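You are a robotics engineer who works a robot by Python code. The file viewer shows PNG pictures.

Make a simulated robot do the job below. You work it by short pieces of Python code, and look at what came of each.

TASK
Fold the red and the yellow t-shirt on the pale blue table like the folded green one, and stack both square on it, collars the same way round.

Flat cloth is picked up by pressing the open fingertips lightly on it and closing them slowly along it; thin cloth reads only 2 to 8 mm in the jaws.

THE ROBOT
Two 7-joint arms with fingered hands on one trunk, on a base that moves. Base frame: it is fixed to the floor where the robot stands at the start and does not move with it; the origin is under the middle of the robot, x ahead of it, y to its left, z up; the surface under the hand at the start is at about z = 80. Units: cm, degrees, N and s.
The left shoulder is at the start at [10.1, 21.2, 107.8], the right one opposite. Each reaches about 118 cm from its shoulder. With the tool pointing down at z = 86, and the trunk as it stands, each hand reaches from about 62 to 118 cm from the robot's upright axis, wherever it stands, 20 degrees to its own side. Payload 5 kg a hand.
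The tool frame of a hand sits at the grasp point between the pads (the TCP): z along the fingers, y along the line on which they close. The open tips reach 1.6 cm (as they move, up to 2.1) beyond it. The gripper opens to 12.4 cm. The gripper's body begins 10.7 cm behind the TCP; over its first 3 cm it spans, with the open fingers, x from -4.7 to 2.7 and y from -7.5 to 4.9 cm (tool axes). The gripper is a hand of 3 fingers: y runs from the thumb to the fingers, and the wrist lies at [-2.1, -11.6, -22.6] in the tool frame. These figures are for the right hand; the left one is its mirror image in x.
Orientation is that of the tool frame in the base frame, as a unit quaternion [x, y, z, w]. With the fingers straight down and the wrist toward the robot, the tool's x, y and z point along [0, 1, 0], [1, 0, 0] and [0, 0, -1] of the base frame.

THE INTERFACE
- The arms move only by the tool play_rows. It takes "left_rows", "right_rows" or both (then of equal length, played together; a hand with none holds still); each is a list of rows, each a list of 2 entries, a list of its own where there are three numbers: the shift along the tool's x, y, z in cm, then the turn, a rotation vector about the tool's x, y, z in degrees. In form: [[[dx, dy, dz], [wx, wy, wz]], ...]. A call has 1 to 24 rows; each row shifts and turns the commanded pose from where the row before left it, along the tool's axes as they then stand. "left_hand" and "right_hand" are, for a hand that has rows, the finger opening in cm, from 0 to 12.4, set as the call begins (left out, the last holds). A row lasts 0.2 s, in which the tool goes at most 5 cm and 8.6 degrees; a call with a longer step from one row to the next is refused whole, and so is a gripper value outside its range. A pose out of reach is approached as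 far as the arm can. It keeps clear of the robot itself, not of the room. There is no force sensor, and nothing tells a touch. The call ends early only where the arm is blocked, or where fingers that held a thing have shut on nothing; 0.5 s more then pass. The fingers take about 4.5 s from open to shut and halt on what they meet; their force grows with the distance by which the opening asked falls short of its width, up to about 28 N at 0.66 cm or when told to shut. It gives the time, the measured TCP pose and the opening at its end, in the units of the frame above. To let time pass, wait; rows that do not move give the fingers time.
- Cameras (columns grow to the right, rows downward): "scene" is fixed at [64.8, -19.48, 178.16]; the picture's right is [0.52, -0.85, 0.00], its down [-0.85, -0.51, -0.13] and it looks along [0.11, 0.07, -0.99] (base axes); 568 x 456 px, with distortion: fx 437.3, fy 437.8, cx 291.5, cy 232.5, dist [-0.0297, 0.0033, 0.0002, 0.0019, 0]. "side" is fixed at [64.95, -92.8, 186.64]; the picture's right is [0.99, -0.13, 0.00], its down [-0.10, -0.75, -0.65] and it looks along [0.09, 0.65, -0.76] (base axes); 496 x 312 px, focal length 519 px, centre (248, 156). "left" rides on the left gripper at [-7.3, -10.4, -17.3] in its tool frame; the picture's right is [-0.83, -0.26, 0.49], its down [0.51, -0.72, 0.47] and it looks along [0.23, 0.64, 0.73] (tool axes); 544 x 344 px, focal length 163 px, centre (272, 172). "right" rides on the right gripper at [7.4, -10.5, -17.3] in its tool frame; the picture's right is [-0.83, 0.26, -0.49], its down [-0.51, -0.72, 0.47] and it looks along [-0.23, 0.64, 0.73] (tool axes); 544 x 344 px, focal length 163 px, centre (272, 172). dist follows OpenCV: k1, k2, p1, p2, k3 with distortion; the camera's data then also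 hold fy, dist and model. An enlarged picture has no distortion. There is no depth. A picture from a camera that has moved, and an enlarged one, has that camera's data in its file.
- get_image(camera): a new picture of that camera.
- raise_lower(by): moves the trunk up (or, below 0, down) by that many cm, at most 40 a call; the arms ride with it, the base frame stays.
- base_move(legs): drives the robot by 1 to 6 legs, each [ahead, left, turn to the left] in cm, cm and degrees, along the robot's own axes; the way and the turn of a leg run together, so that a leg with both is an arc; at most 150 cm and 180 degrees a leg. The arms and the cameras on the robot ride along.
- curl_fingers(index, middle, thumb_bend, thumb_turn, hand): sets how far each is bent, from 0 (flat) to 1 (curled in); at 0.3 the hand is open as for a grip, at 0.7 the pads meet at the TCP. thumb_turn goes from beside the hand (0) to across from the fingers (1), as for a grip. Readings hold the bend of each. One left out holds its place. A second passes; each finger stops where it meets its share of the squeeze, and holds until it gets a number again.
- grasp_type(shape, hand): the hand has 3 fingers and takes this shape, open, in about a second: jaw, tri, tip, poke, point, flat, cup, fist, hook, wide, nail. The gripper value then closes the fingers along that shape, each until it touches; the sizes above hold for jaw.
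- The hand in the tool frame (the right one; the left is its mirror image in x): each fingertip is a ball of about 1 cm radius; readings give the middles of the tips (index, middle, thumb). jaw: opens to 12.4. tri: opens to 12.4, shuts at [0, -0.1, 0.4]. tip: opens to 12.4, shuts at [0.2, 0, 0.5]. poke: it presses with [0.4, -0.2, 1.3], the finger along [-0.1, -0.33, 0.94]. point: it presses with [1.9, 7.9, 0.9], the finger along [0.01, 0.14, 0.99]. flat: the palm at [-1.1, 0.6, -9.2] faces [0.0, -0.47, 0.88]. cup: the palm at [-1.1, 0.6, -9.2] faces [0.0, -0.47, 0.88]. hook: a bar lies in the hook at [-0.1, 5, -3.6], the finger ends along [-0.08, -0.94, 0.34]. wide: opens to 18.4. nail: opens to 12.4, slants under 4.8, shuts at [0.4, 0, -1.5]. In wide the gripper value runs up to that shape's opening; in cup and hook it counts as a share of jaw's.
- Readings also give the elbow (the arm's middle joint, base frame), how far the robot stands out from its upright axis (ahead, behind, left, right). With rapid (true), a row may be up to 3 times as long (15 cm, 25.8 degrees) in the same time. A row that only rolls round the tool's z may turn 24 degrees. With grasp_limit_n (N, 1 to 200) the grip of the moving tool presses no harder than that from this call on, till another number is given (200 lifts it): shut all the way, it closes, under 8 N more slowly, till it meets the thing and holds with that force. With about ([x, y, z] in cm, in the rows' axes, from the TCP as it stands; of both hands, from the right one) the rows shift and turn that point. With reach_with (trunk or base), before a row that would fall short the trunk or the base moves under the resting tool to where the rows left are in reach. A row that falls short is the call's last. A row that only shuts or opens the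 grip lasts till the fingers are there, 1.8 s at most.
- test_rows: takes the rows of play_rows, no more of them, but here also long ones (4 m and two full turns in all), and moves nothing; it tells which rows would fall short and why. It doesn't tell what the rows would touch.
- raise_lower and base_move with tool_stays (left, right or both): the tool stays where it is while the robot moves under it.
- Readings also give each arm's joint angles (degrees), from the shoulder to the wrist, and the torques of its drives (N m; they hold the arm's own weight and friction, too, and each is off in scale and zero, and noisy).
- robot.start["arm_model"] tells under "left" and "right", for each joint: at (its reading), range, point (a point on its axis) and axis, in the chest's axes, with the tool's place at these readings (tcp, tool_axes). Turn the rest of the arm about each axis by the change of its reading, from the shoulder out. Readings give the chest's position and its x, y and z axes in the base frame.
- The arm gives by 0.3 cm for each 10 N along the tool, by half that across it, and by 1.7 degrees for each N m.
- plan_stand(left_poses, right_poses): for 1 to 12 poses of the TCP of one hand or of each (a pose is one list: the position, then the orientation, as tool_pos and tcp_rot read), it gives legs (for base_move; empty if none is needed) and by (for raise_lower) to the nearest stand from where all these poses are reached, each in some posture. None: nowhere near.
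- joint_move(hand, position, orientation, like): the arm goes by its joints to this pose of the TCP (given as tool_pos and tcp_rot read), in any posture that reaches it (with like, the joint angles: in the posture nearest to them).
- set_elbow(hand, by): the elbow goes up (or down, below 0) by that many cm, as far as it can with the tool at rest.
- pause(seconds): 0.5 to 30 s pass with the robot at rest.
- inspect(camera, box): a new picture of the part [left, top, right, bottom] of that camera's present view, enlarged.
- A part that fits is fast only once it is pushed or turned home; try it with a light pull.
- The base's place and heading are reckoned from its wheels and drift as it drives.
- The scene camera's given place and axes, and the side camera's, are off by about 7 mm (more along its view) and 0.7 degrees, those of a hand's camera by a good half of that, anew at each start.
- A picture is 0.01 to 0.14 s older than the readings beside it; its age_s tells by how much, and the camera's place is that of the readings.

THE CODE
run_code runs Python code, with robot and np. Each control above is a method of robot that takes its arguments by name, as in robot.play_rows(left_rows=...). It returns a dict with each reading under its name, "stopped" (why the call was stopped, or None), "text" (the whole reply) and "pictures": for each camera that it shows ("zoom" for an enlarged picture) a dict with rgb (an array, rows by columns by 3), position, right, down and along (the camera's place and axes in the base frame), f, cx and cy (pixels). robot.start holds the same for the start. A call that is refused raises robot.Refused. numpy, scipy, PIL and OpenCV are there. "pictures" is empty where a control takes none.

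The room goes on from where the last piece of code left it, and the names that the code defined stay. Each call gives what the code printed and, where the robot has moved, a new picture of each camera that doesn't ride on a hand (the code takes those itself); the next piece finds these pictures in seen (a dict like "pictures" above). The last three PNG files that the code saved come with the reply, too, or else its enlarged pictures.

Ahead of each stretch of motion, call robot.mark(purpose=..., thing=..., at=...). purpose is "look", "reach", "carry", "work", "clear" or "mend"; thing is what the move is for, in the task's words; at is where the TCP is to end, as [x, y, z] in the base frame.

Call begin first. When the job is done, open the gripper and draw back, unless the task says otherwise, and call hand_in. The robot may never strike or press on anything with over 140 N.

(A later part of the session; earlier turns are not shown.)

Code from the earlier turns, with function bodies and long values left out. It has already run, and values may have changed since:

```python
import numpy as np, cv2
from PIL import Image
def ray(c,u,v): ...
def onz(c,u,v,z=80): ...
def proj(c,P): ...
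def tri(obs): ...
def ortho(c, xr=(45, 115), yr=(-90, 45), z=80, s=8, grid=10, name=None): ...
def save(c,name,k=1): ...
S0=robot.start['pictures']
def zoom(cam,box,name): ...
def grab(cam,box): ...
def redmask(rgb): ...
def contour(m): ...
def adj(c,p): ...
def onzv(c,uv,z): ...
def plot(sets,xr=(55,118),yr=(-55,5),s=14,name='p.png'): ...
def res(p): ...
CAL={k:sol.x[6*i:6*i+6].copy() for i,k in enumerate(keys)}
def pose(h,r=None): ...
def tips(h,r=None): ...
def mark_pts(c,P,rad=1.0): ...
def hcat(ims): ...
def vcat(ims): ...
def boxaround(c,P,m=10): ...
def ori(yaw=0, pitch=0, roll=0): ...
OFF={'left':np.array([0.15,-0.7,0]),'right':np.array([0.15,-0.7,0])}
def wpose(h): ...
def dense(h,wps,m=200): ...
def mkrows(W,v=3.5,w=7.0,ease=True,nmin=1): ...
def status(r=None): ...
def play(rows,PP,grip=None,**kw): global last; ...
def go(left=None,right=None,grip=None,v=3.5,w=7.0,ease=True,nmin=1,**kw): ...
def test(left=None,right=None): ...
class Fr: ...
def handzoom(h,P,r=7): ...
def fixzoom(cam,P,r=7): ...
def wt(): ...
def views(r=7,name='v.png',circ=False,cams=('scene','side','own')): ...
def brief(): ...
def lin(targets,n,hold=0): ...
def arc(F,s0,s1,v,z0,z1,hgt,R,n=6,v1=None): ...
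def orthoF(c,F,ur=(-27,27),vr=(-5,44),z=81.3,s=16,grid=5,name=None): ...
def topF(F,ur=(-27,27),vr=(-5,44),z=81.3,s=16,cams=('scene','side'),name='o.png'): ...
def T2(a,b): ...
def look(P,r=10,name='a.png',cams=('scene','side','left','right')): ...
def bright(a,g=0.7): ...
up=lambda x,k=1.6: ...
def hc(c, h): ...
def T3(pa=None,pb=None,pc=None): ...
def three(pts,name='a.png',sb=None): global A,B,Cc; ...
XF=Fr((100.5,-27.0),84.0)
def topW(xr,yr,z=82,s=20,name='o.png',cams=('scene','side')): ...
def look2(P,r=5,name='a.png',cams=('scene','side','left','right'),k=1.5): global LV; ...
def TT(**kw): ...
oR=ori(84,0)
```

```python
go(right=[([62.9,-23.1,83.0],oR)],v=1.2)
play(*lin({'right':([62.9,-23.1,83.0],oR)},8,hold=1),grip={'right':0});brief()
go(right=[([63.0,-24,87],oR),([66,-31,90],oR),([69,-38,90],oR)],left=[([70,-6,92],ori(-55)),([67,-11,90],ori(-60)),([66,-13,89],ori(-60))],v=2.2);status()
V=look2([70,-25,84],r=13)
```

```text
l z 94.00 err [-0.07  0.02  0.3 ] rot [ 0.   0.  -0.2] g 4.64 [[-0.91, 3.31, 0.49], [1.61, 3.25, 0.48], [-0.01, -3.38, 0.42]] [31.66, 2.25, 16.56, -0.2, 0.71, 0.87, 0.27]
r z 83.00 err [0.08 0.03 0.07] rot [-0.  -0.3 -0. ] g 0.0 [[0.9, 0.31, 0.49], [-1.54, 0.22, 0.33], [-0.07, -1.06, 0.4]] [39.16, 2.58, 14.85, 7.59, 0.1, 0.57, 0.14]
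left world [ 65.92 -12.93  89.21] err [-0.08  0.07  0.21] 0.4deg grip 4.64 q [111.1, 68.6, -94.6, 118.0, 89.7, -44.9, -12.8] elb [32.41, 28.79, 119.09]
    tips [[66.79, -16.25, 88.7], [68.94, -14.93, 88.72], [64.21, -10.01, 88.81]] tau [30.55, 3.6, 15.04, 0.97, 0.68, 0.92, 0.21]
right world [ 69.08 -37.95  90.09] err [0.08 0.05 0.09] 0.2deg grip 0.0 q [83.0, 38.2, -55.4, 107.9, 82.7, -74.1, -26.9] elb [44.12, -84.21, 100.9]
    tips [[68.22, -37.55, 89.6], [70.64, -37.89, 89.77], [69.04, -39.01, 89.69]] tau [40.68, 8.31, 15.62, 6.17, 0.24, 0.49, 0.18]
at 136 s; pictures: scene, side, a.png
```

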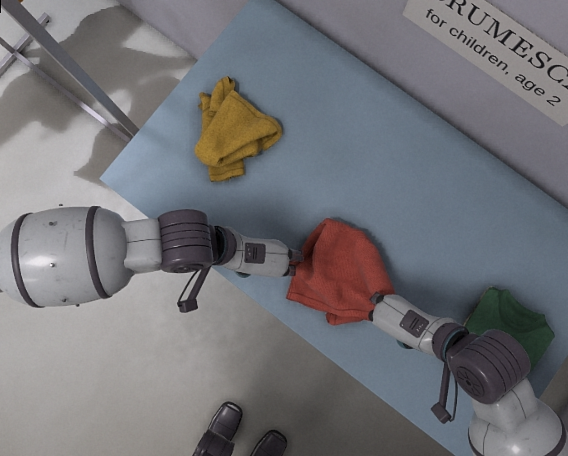

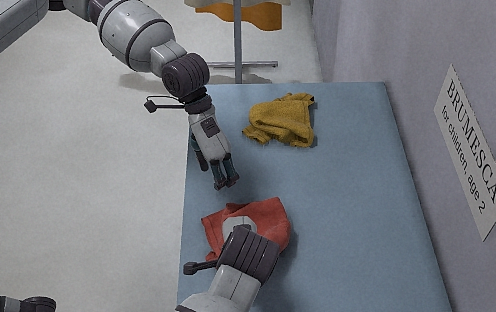

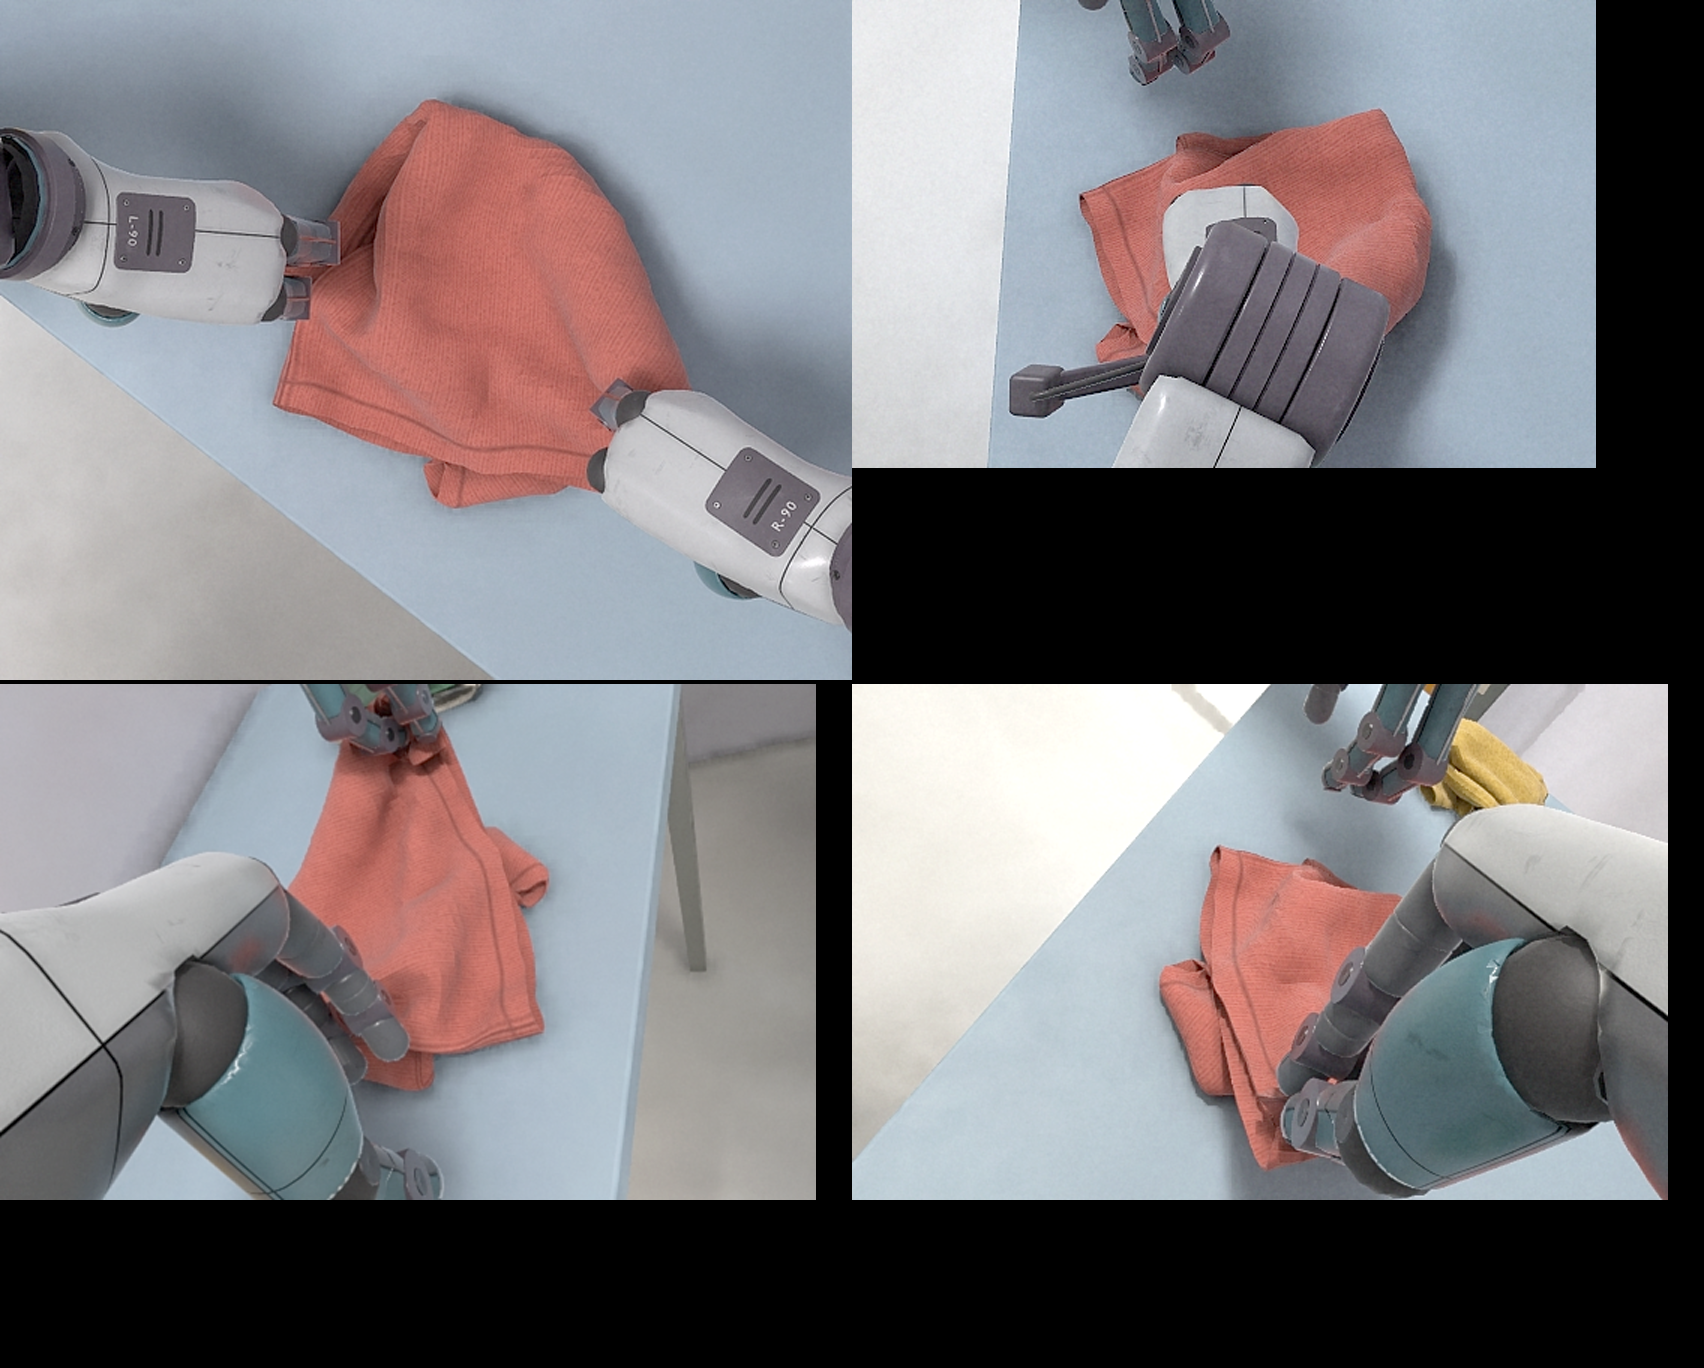

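```python
V=look2([66,-22,82],r=5,name='a.png')
V=look2([68,-36,88],r=5,name='b.png',cams=('left','right'))
topW((55,88),(-42,-8),s=24,cams=('scene',))
```

```text
at 136 s; pictures: a.png, b.png, o.png
```

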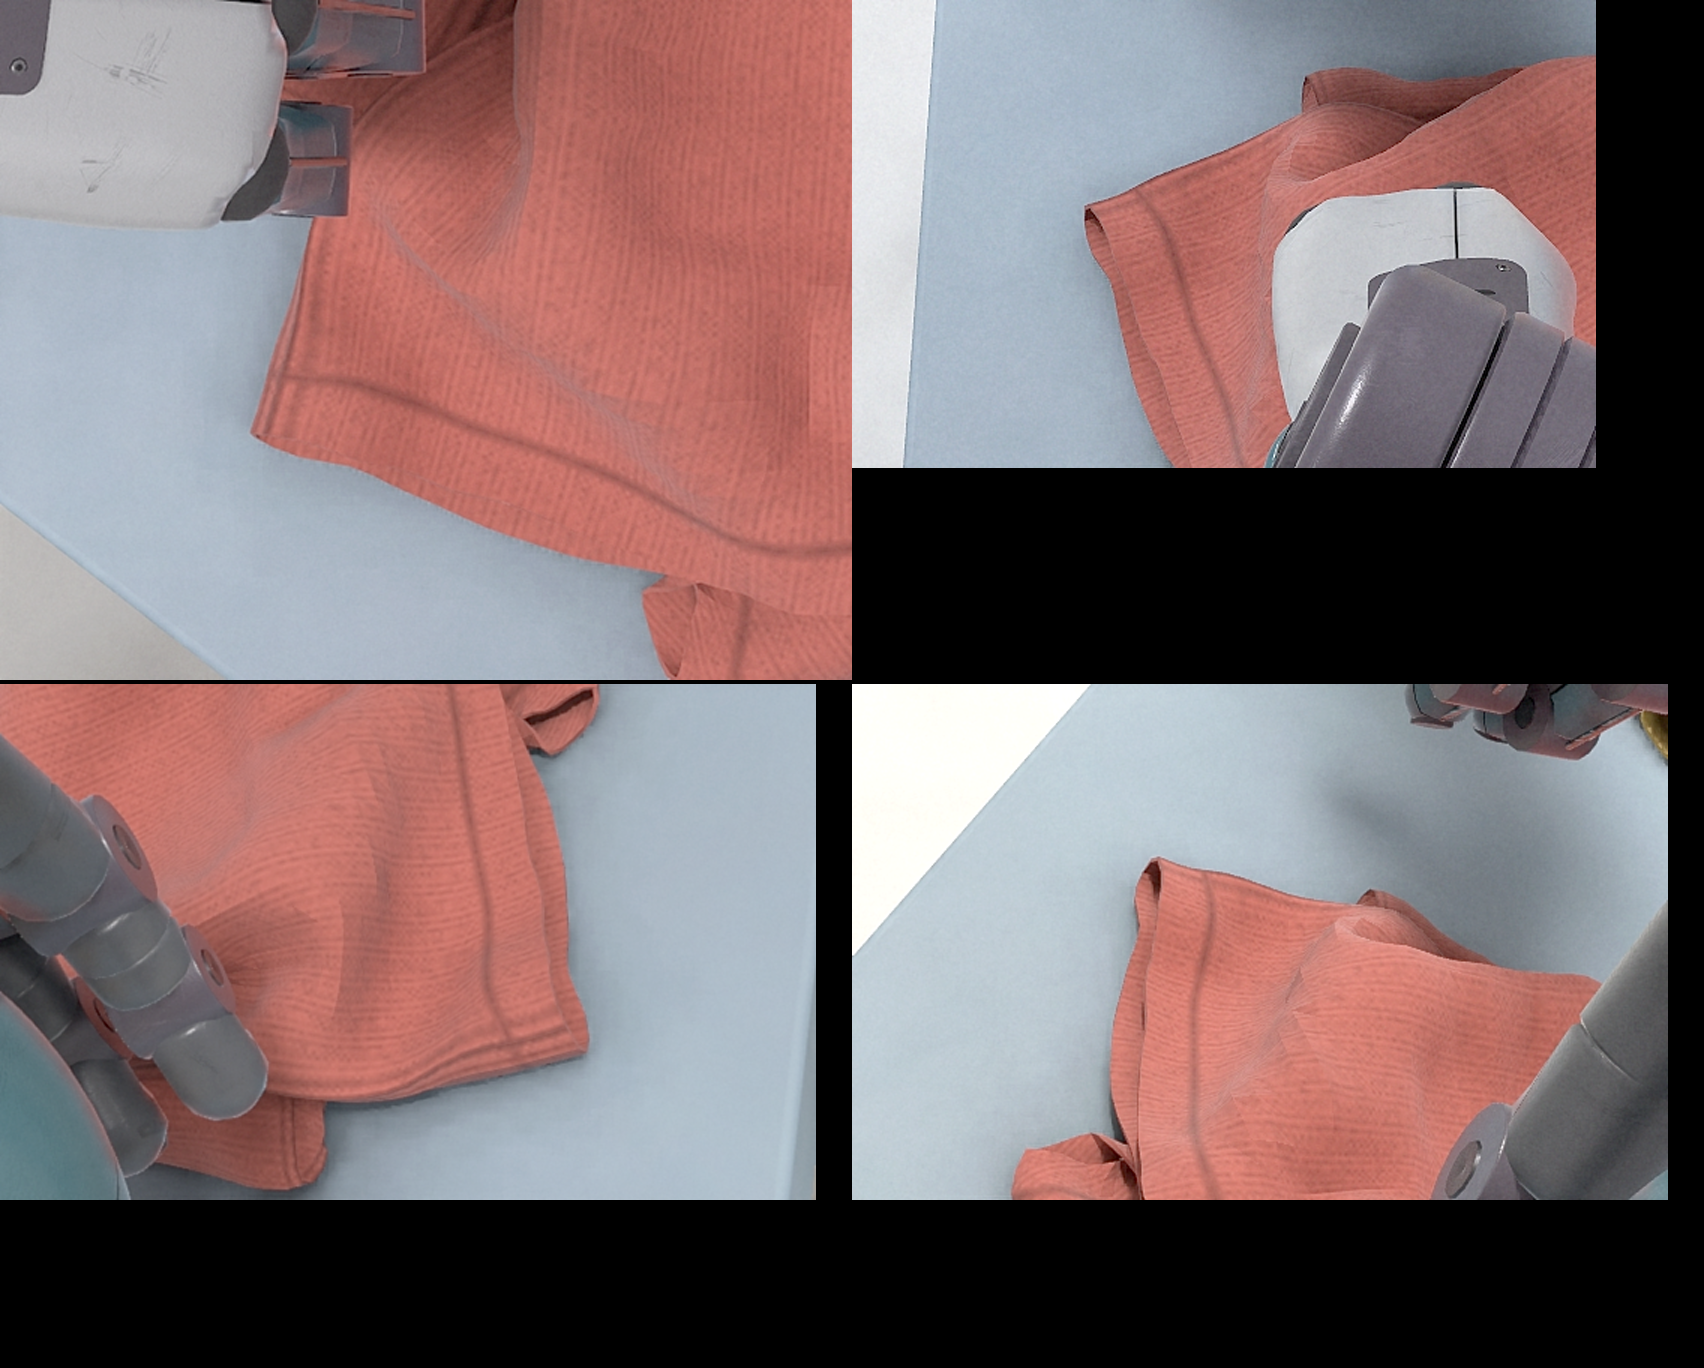

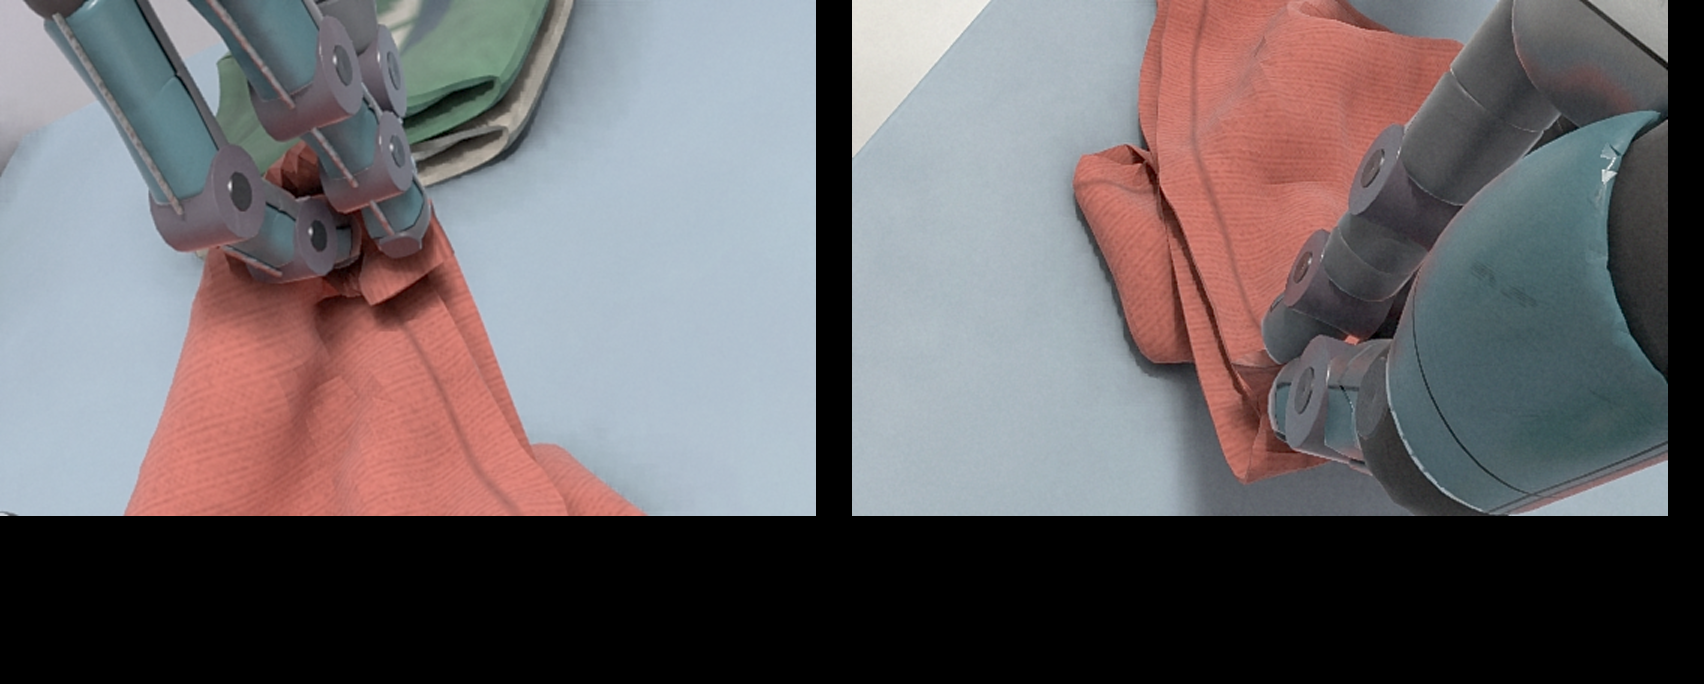

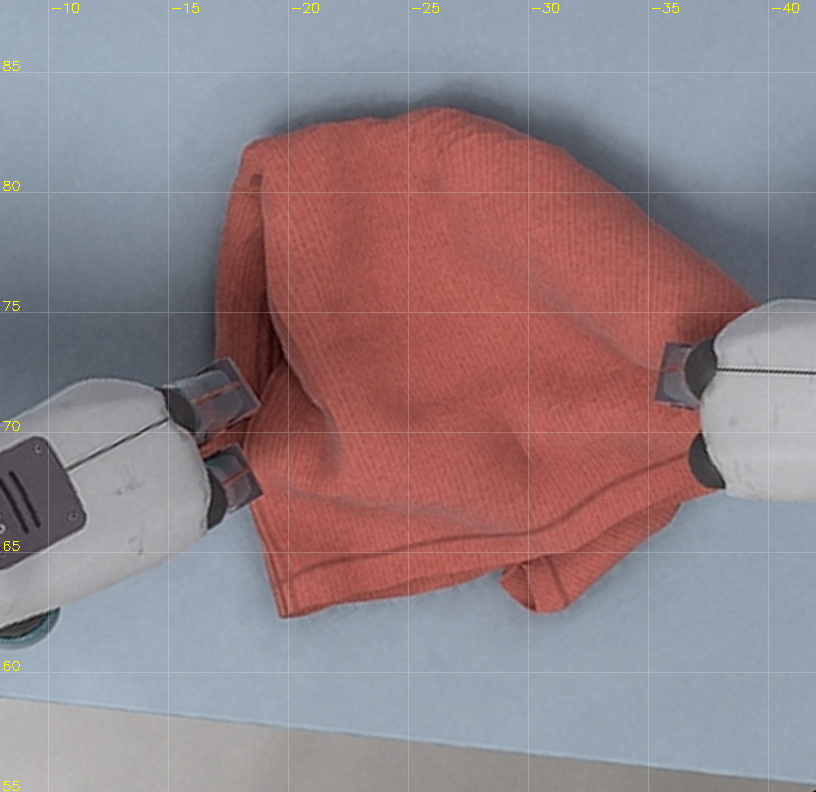

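```python
oA=ori(-82,1)
robot.mark(purpose='mend',thing='red t-shirt, left hem corner',at=[64.2,-21,82])
go(left=[([64.3,-20.3,86],ori(-78,1)),([64.2,-20.9,83.6],oA)],right=[([69,-38,90],oR),([69,-38,90],oR)],v=2.2,grip={'left':4.6})
V=look2([64,-21,82],r=6,name='a.png',cams=('scene','side','left','right'))
status()
```

```text
left world [ 64.11 -20.83  83.8 ] err [-0.09  0.07  0.2 ] 0.3deg grip 4.64 q [106.3, 59.0, -95.2, 113.8, 98.9, -45.2, -35.7] elb [38.8, 24.7, 115.89]
    tips [[63.67, -24.24, 83.35], [66.16, -23.83, 83.36], [63.63, -17.49, 83.34]] tau [34.35, 4.96, 14.63, 3.05, 0.85, 0.72, 0.3]
right world [ 69.09 -37.96  90.11] err [0.09 0.04 0.11] 0.4deg grip 0.0 q [83.0, 38.2, -55.4, 107.9, 82.6, -74.1, -26.9] elb [44.12, -84.21, 100.9]
    tips [[68.23, -37.56, 89.61], [70.65, -37.9, 89.79], [69.05, -39.02, 89.71]] tau [39.37, 9.08, 16.09, 5.79, 0.41, 0.61, 0.15]
at 138 s; pictures: scene, side, a.png
```

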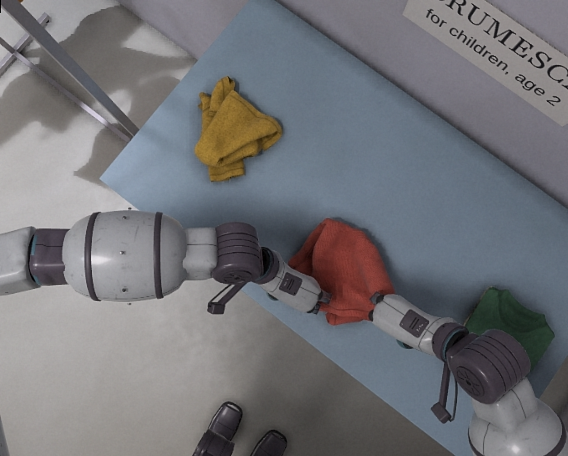

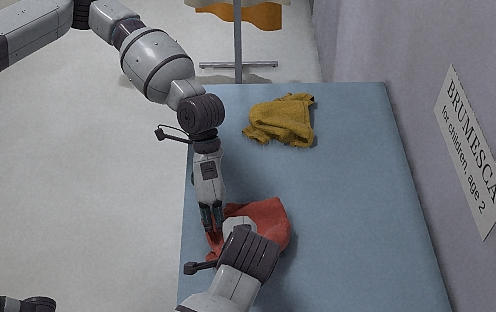

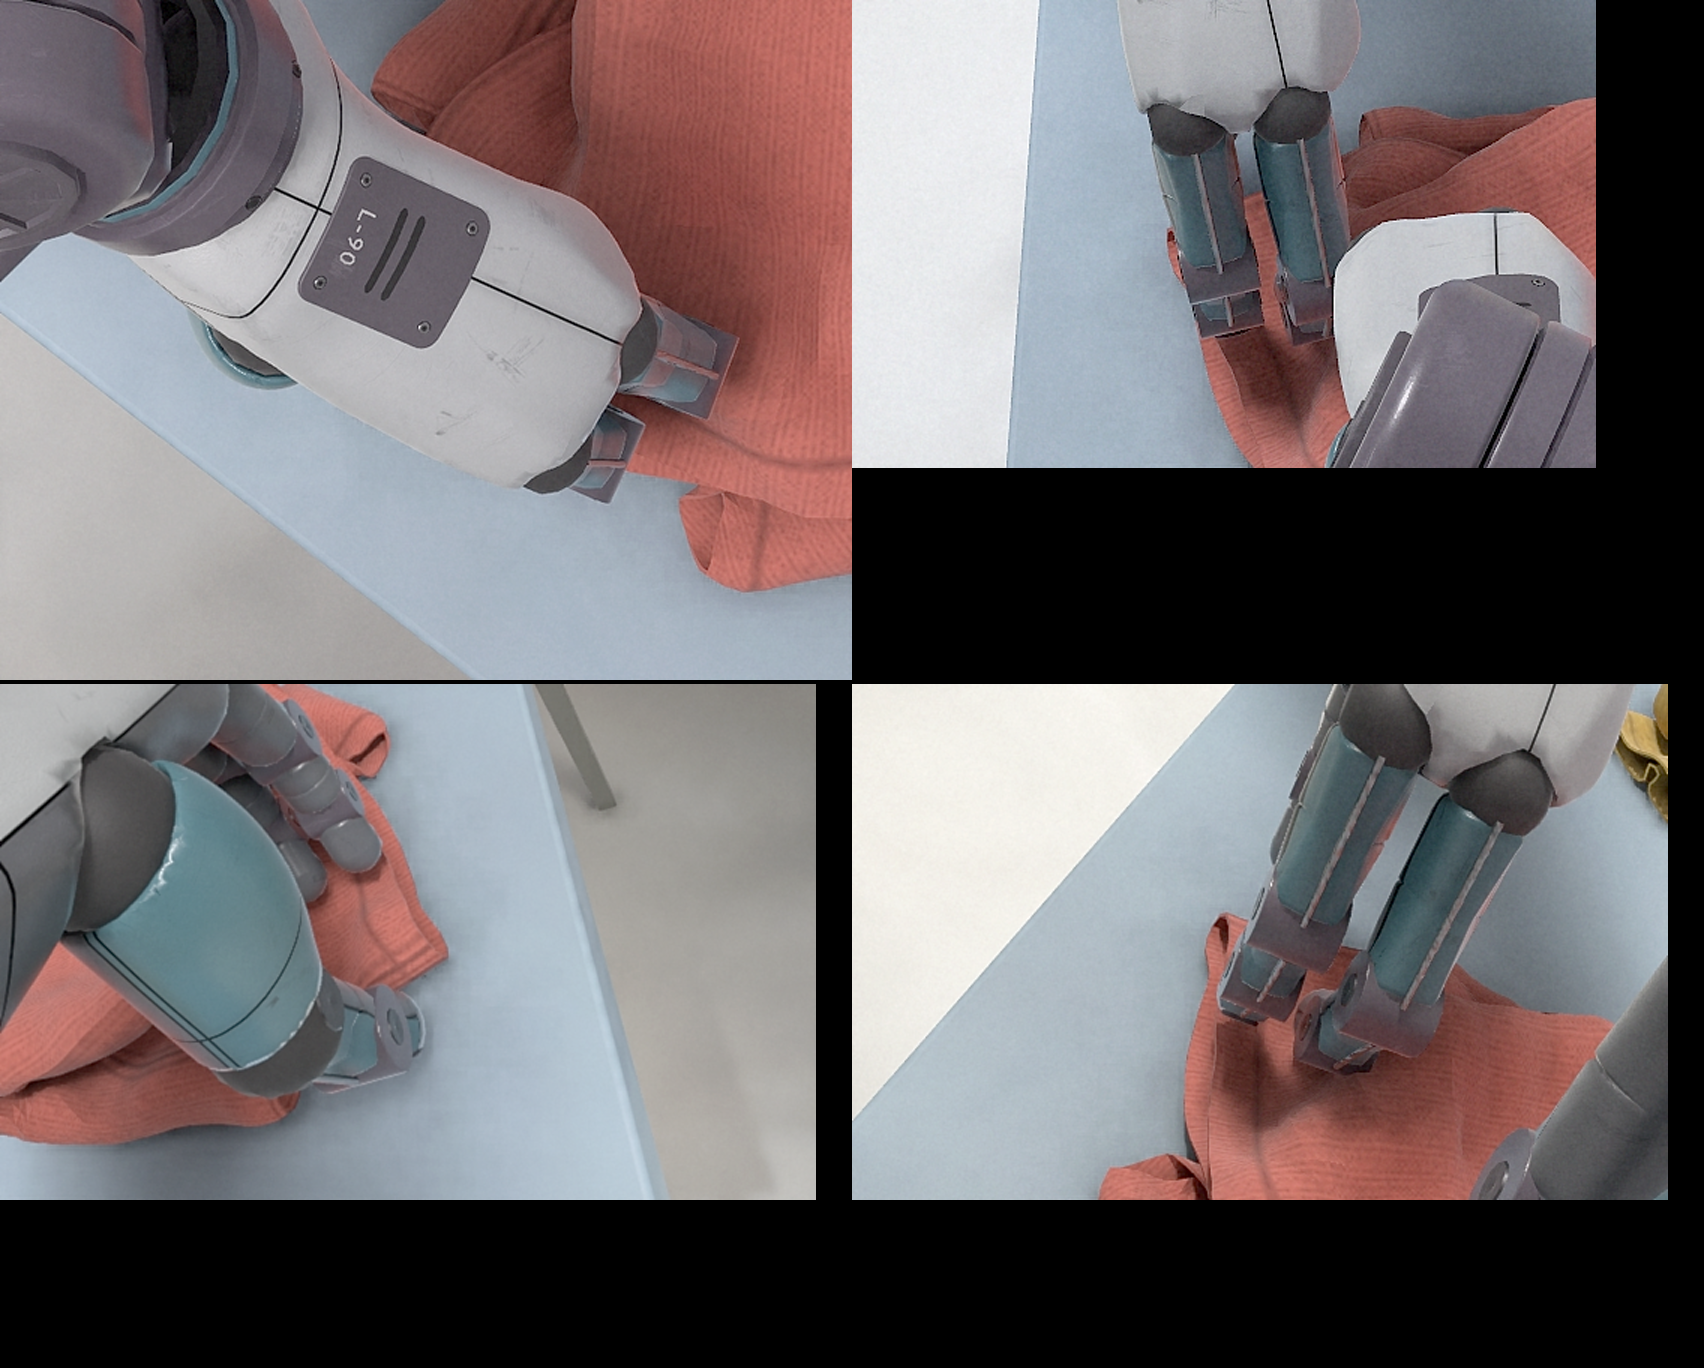

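```python
def pinch(spec,n=9,hold=2):
    # spec: hand -> (shift along tool y while closing, dz)
    T={}
    for h,(s,dz) in spec.items():
        p,R=wpose(h);d=R.apply([0,1,0]);d[2]=0;d/=np.linalg.norm(d);T[h]=(p+s*d+[0,0,dz],R)
    play(*lin(T,n,hold=hold),grip={h:0 for h in spec});brief()
go(left=[([64.2,-20.9,81.95],oA)],v=0.8);brief()
pinch({'left':(1.8,-0.05)})
robot.mark(purpose='mend',thing='red t-shirt, open the half fold',at=XF(11,2,84).tolist())
go(left=[([64.6,-22,86],oA),([68,-18.5,93],oA),([76,-15,99],oA)],right=[([69,-38,90.5],oR),([70,-38.5,94],oR),([75,-38.5,99],oR)],v=2.2);status()
V=look2([76,-26,88],r=17)
```

```text
l z 81.95 err [0.01 0.05 0.28] rot [ 0.2  0.3 -0. ] g 4.64 [[-0.86, 3.21, 0.49], [1.61, 3.25, 0.48], [-0.01, -3.38, 0.42]] [33.0, 5.58, 14.28, 2.32, 0.83, 0.54, 0.23]
r z 90.00 err [0.09 0.02 0.1 ] rot [ 0.1 -0.3 -0. ] g 0.0 [[0.9, 0.31, 0.49], [-1.54, 0.22, 0.33], [-0.07, -1.06, 0.4]] [40.32, 8.7, 16.0, 5.61, 0.37, 0.61, 0.17]
l z 81.90 err [-0.09  0.08  0.35] rot [ 0.2  0.1 -0.1] g 0.0 [[-0.5, 0.68, 0.6], [1.55, 0.33, 0.37], [0.1, -1.21, 0.51]] [32.71, 4.62, 12.73, 1.24, 0.4, 0.64, 0.11]
r z 90.00 err [0.05 0.04 0.11] rot [ 0.1 -0.3 -0. ] g 0.0 [[0.9, 0.31, 0.49], [-1.54, 0.22, 0.33], [-0.07, -1.06, 0.4]] [39.68, 9.65, 16.24, 5.46, 0.31, 0.63, 0.15]
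left world [ 75.89 -14.97  99.28] err [-0.11  0.03  0.28] 0.1deg grip 0.0 q [116.2, 55.8, -87.4, 96.8, 115.4, -62.9, -47.0] elb [41.71, 23.01, 121.09]
    tips [[74.96, -15.87, 98.7], [77.47, -15.09, 98.92], [75.74, -13.87, 98.78]] tau [39.86, 3.02, 16.09, -0.62, 0.84, 0.32, 0.26]
right world [ 75.07 -38.47  99.21] err [0.07 0.03 0.21] 0.4deg grip 0.0 q [91.7, 34.1, -52.6, 99.1, 88.1, -81.0, -29.0] elb [48.61, -81.4, 105.4]
    tips [[74.21, -38.07, 98.71], [76.63, -38.41, 98.89], [75.03, -39.53, 98.81]] tau [44.34, 7.2, 15.94, 4.51, -0.03, 0.45, 0.24]
at 146 s; pictures: scene, side, a.png
```

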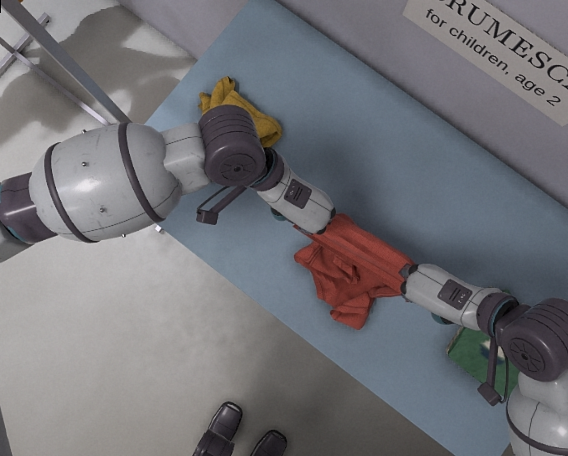

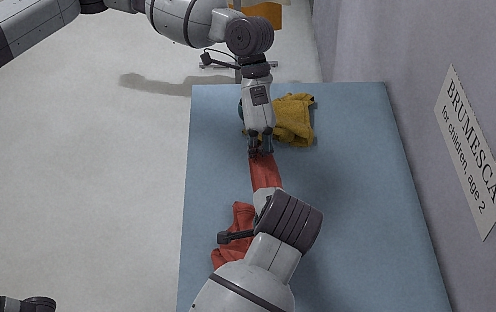

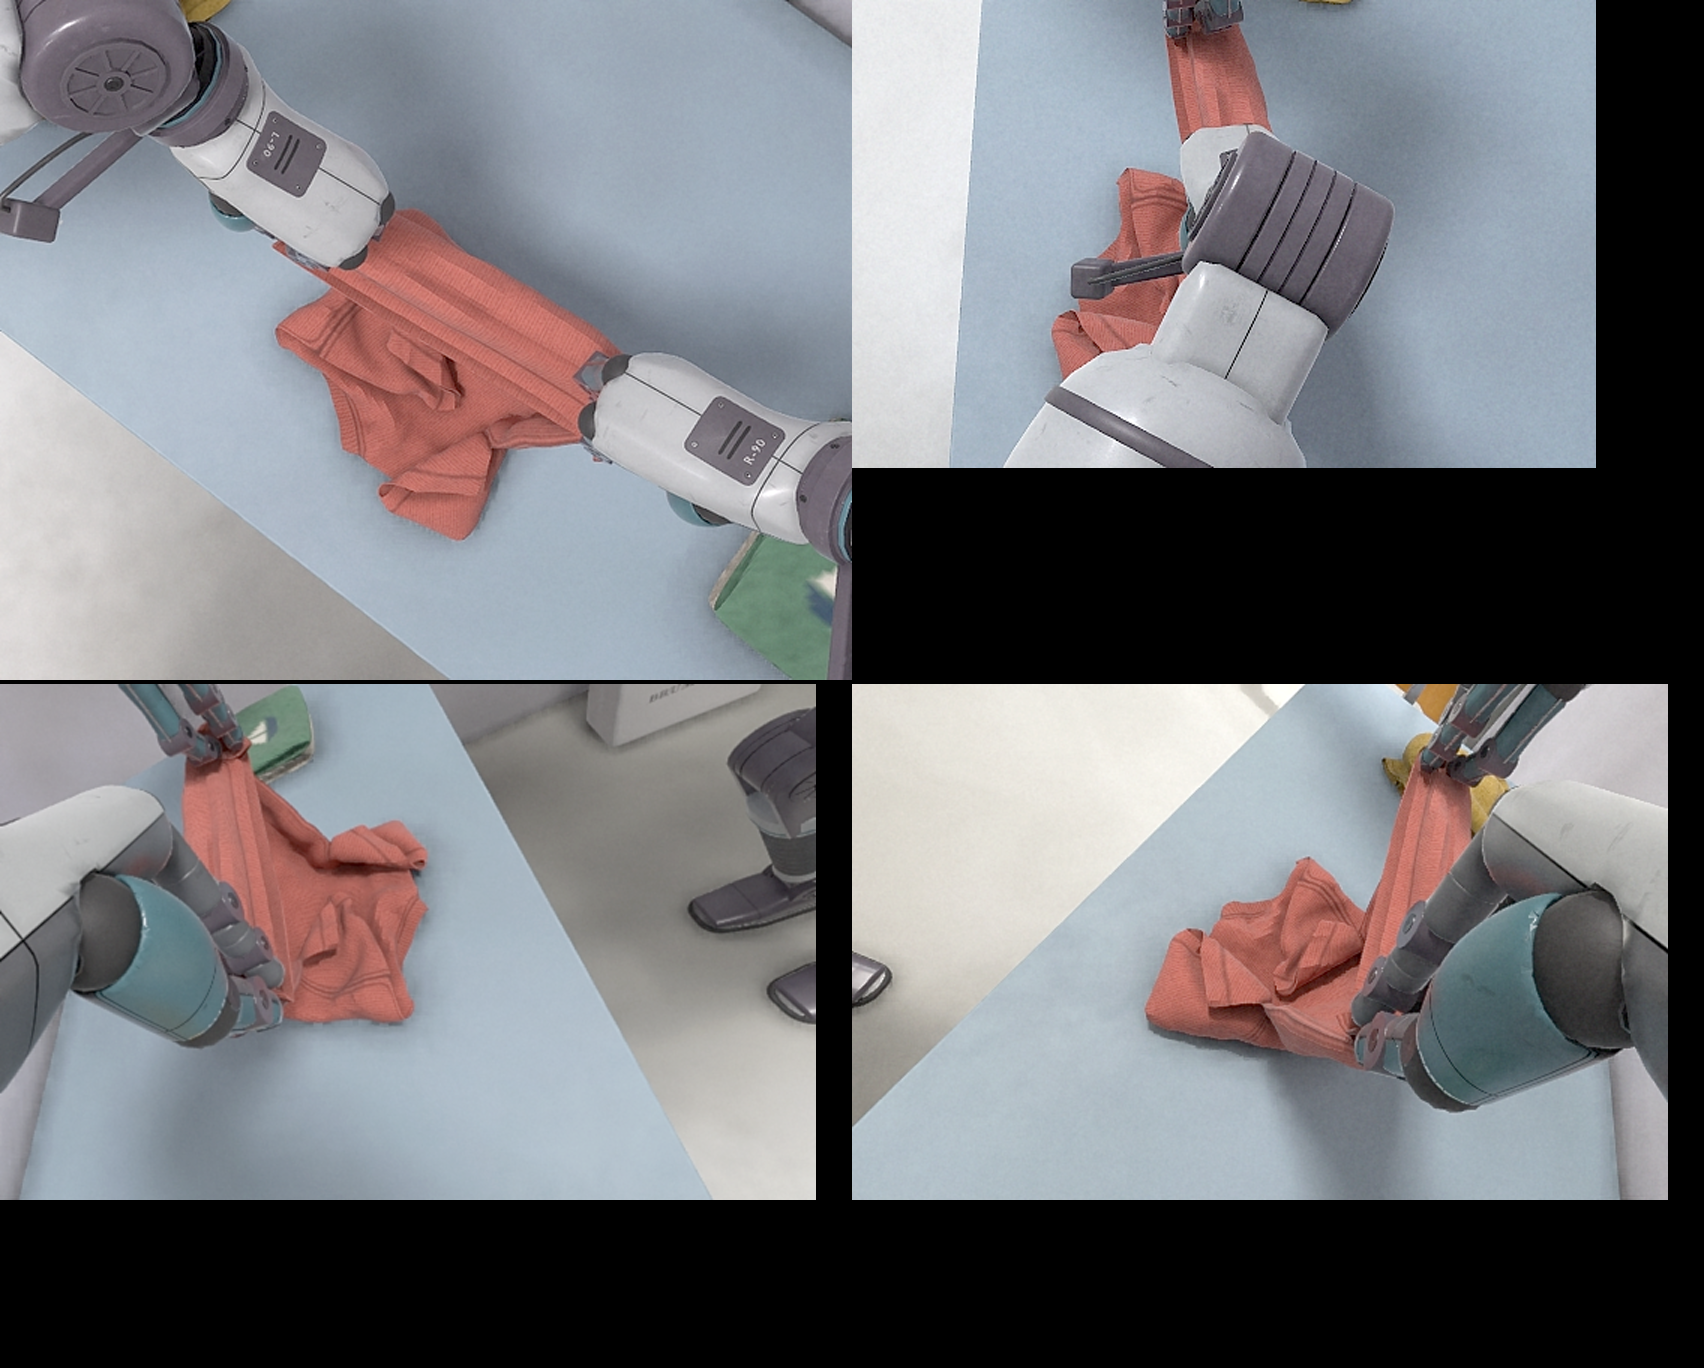

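```python
oA=ori(-88,0)
test(left=[(XF(11.2,33,112),oA),(XF(11.2,39,126),oA),(XF(11.2,30,110),oA),(XF(11.2,2.5,83),oA),(XF(4,2.5,83),oA)],right=[(XF(-11.8,33,112),oR),(XF(-11.8,39,126),oR),(XF(-11.8,30,110),oR),(XF(-11.8,2.5,83),oR),(XF(-11.8,2.5,83),oR)])
```

```text
every row is in reach
left fingertips at the last pose, as now bent (base frame): [[98.2, -24.1, 82.6], [100.7, -23.6, 82.8], [99.2, -22.3, 82.7]]
right fingertips at the last pose, as now bent (base frame): [[96.2, -38.7, 82.7], [98.6, -39.0, 82.8], [97.0, -40.2, 82.8]]
at 146 s; pictures: scene, side
```

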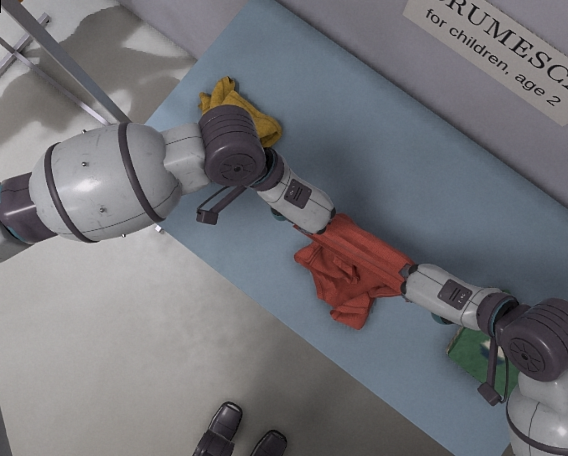

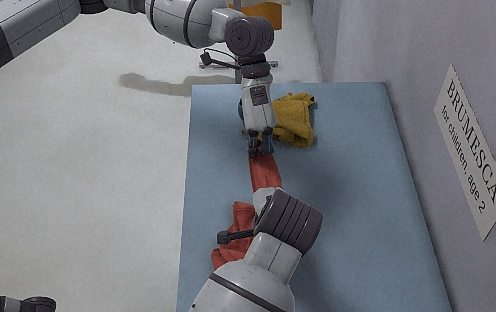

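```python
robot.mark(purpose='mend',thing='red t-shirt, hang it out',at=XF(11.2,38,126).tolist())
go(left=[(XF(11.2,31,112),oA),(XF(11.2,38,126),oA)],right=[(XF(-11.8,31,112),oR),(XF(-11.8,38,126),oR)],v=3.5);status()
def lookbox(pts,name='a.png',cams=('scene','side','left','right'),k=1.5):
    ims=[];V={}
    for cam in cams:
        try:
            if cam in('scene','side'): c=adj(grab(cam,boxaround(adj(S0[cam],CAL[cam]),pts,0)),CAL[cam])
            else:
                p=robot.get_image(camera=cam)['pictures'][cam];c=hc(grab(cam,boxaround(p,[np.array(q)+OFF[cam] for q in pts],0)),cam)
            V[cam]=c;ims.append(cv2.resize(bright(c['rgb']),None,fx=k,fy=k,interpolation=cv2.INTER_CUBIC))
        except Exception as e: print(cam,'no view');ims.append(np.zeros((10,10,3),np.uint8))
    W=int(568*k);H=int(456*k);im=np.zeros((H*((len(ims)+1)//2),2*W,3),np.uint8);offs={}
    for i,(x,cam) in enumerate(zip(ims,cams)):
        ox,oy=(i%2)*W,(i//2)*H;im[oy:oy+x.shape[0],ox:ox+x.shape[1]]=x[:H,:W];offs[cam]=(ox,oy)
    Image.fromarray(im).save(name)
    global LV;LV=(V,offs,k);return V
V=lookbox([XF(u,v,z) for u in(-22,22) for v in(30,46) for z in(82,120)])
```

```text
left world [ 63.84 -11.89 126.21] err [-0.04 -0.    0.21] 0.4deg grip 0.0 q [134.8, 61.7, -77.6, 104.2, 128.1, -84.3, -37.1] elb [36.29, 26.01, 130.21]
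    tips [[62.83, -12.68, 125.61], [65.4, -12.16, 125.85], [63.8, -10.77, 125.73]] tau [33.33, -5.88, 13.86, -4.22, 1.16, 0.48, 0.24]
right world [ 61.53 -34.61 126.15] err [0.06 0.15 0.15] 0.3deg grip 0.0 q [111.6, 30.5, -45.4, 110.2, 101.8, -93.5, -3.1] elb [53.4, -79.11, 119.6]
    tips [[60.67, -34.21, 125.66], [63.09, -34.55, 125.83], [61.49, -35.67, 125.75]] tau [42.33, 2.81, 14.15, -1.58, -0.16, 0.7, 0.23]
at 150 s; pictures: scene, side, a.png
```

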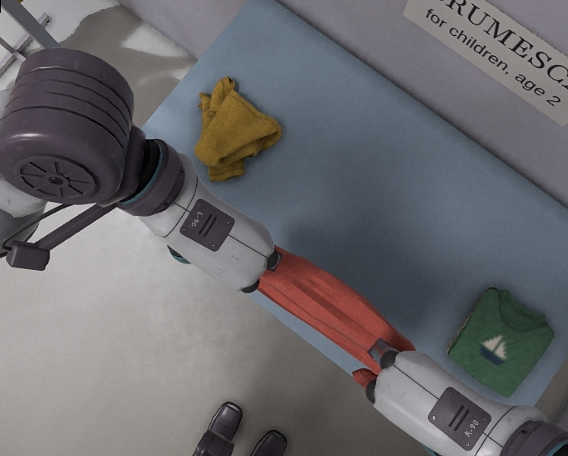

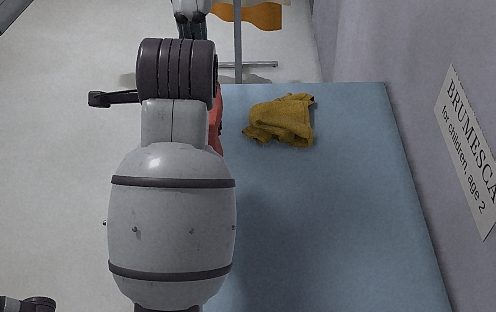

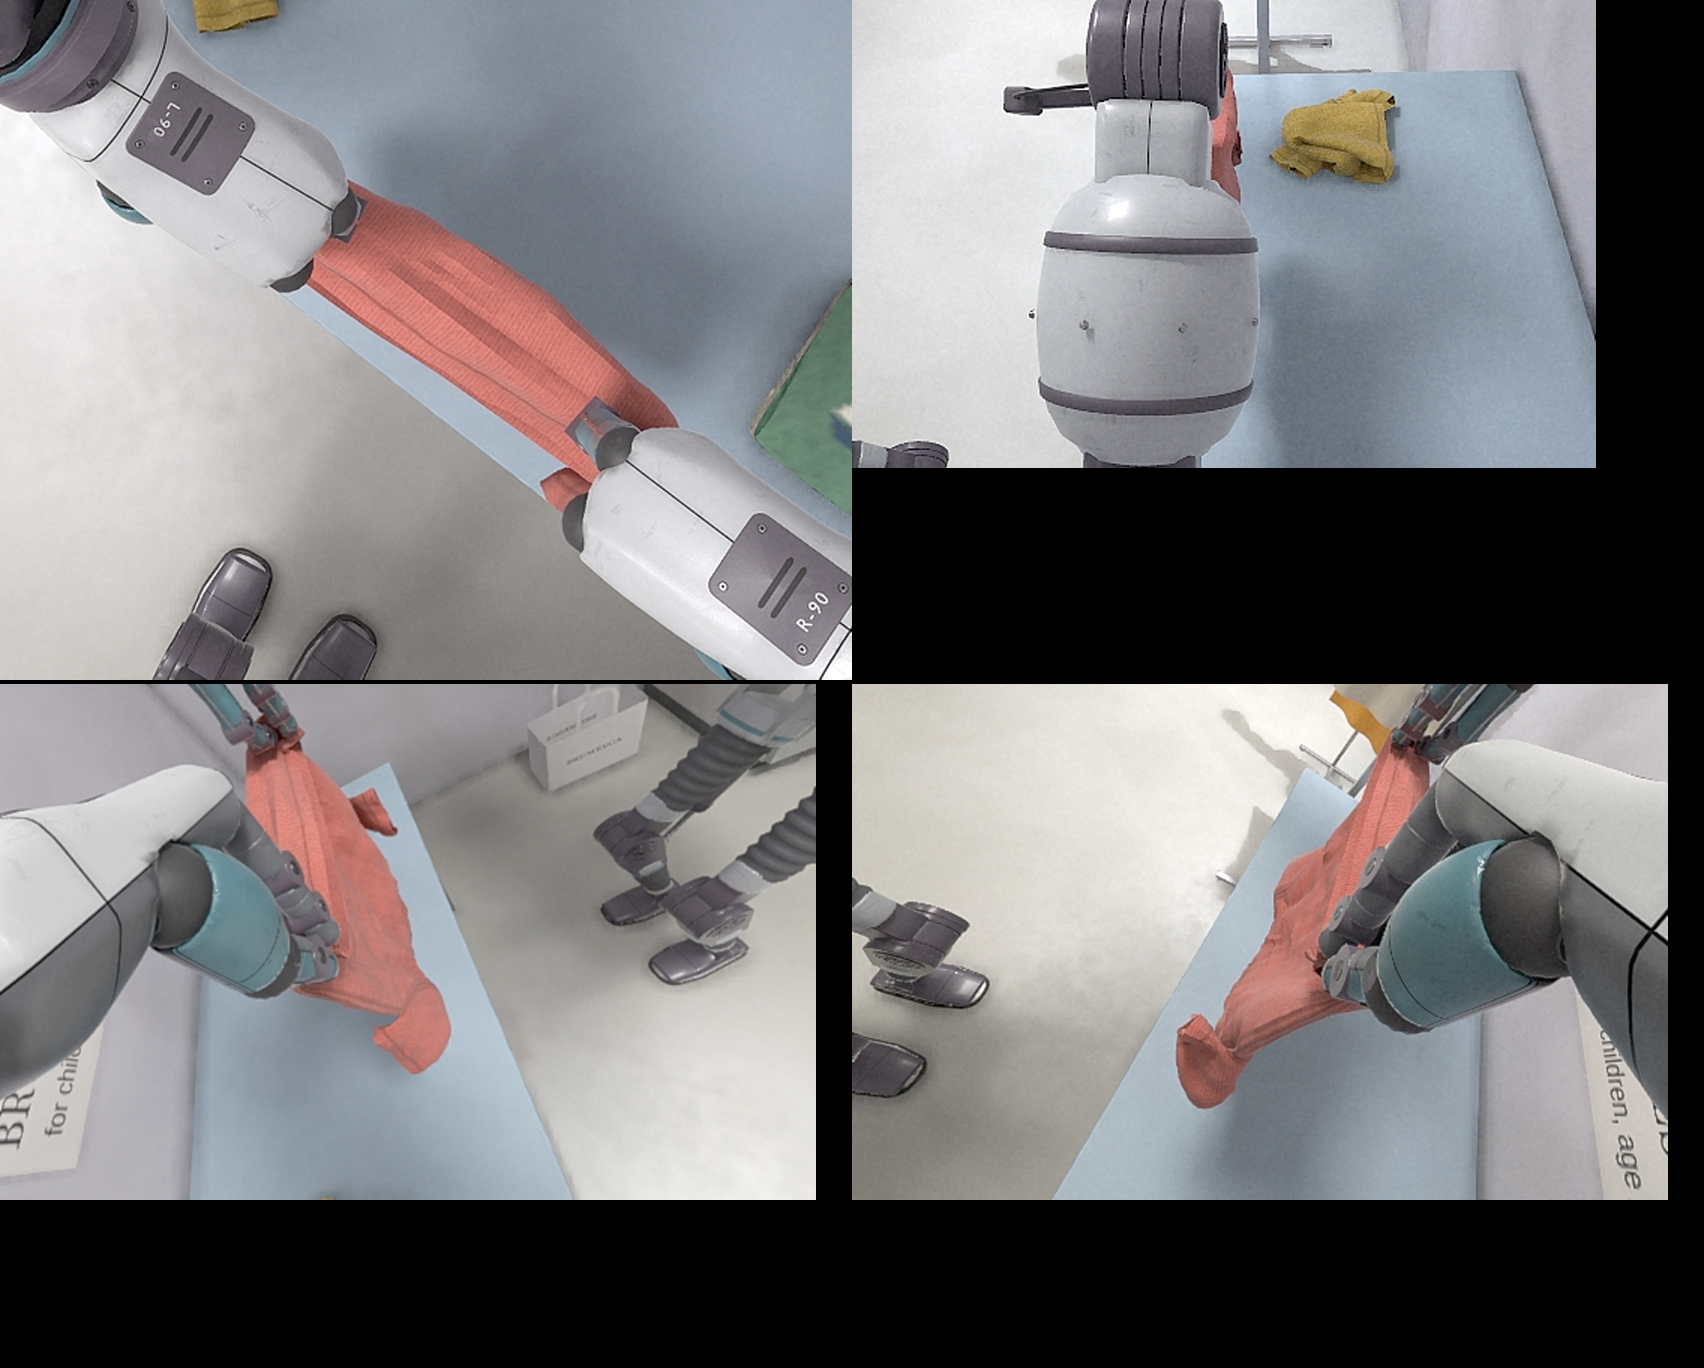

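```python
robot.mark(purpose='mend',thing='red t-shirt, lay it flat',at=XF(11.2,2.5,83.3).tolist())
pth=[(42,121.5),(40,116.5),(32,109),(20,98),(9,88),(2.5,83.4)]
go(left=[(XF(11.2,v,z),oA) for v,z in pth],right=[(XF(-11.8,v,z),oR) for v,z in pth],v=3.2);status()
def topX(F,ur=(-27,27),vr=(-5,44),z=81.3,s=15,cams=('scene','side'),name='o.png'):
    # drawn with hem at the top, robot's left on the left
    ims=[]
    for cam in cams:
        c=adj(S0[cam],CAL[cam]);b=boxaround(c,[F(u,v,z) for u in ur for v in vr],0);c=adj(grab(cam,b),CAL[cam])
        vs=np.arange(vr[0],vr[1],1/s);us=np.arange(ur[1],ur[0],-1/s);Vv,U=np.meshgrid(vs,us,indexing='ij')
        X=F.o[0]+U*F.u[0]+Vv*F.v[0];Y=F.o[1]+U*F.u[1]+Vv*F.v[1]
        uv=proj(c,np.stack([X,Y,np.full_like(X,z)],-1)).astype(np.float32)
        im=bright(cv2.remap(np.ascontiguousarray(c['rgb']),uv[...,0],uv[...,1],cv2.INTER_CUBIC),0.85);o=im.copy()
        gu=range(int(np.ceil(ur[0]/5)*5),int(ur[1])+1,5);gv=range(int(np.ceil(vr[0]/5)*5),int(vr[1])+1,5)
        for x in gu: k=int(round((ur[1]-x)*s));cv2.line(o,(k,0),(k,im.shape[0]),(255,255,255),1)
        for y in gv: k=int(round((y-vr[0])*s));cv2.line(o,(0,k),(im.shape[1],k),(255,255,255),1)
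        im=cv2.addWeighted(im,0.8,o,0.2,0)
        for x in gu: cv2.putText(im,str(x),(int(round((ur[1]-x)*s))+2,12),0,0.45,(0,0,160),1)
        for y in gv: cv2.putText(im,str(y),(2,int(round((y-vr[0])*s))-2),0,0.45,(0,0,160),1)
        ims.append(im)
    Image.fromarray(hcat(ims)).save(name)
topX(XF)
V=lookbox([XF(u,v,81) for u in(-24,24) for v in(0,42)],cams=('left','right'))
```

```text
left world [ 99.13 -15.51  83.74] err [-0.05  0.09  0.34] 0.3deg grip 0.0 q [107.5, 14.5, -82.8, 16.7, 120.2, -79.9, -91.5] elb [57.9, -6.11, 113.61]
    tips [[98.12, -16.3, 83.15], [100.69, -15.78, 83.37], [99.09, -14.39, 83.26]] tau [55.24, 2.9, 3.16, 0.3, 1.02, -0.33, 0.25]
right world [ 96.83 -38.39  83.61] err [0.05 0.08 0.21] 0.1deg grip 0.0 q [96.8, 12.3, -55.3, 41.9, 87.3, -75.8, -65.9] elb [55.8, -64.3, 106.5]
    tips [[95.97, -37.99, 83.12], [98.38, -38.33, 83.28], [96.79, -39.45, 83.21]] tau [55.75, 4.41, 9.62, 7.15, 0.44, -0.03, 0.22]
at 156 s; pictures: scene, side, o.png, a.png
```

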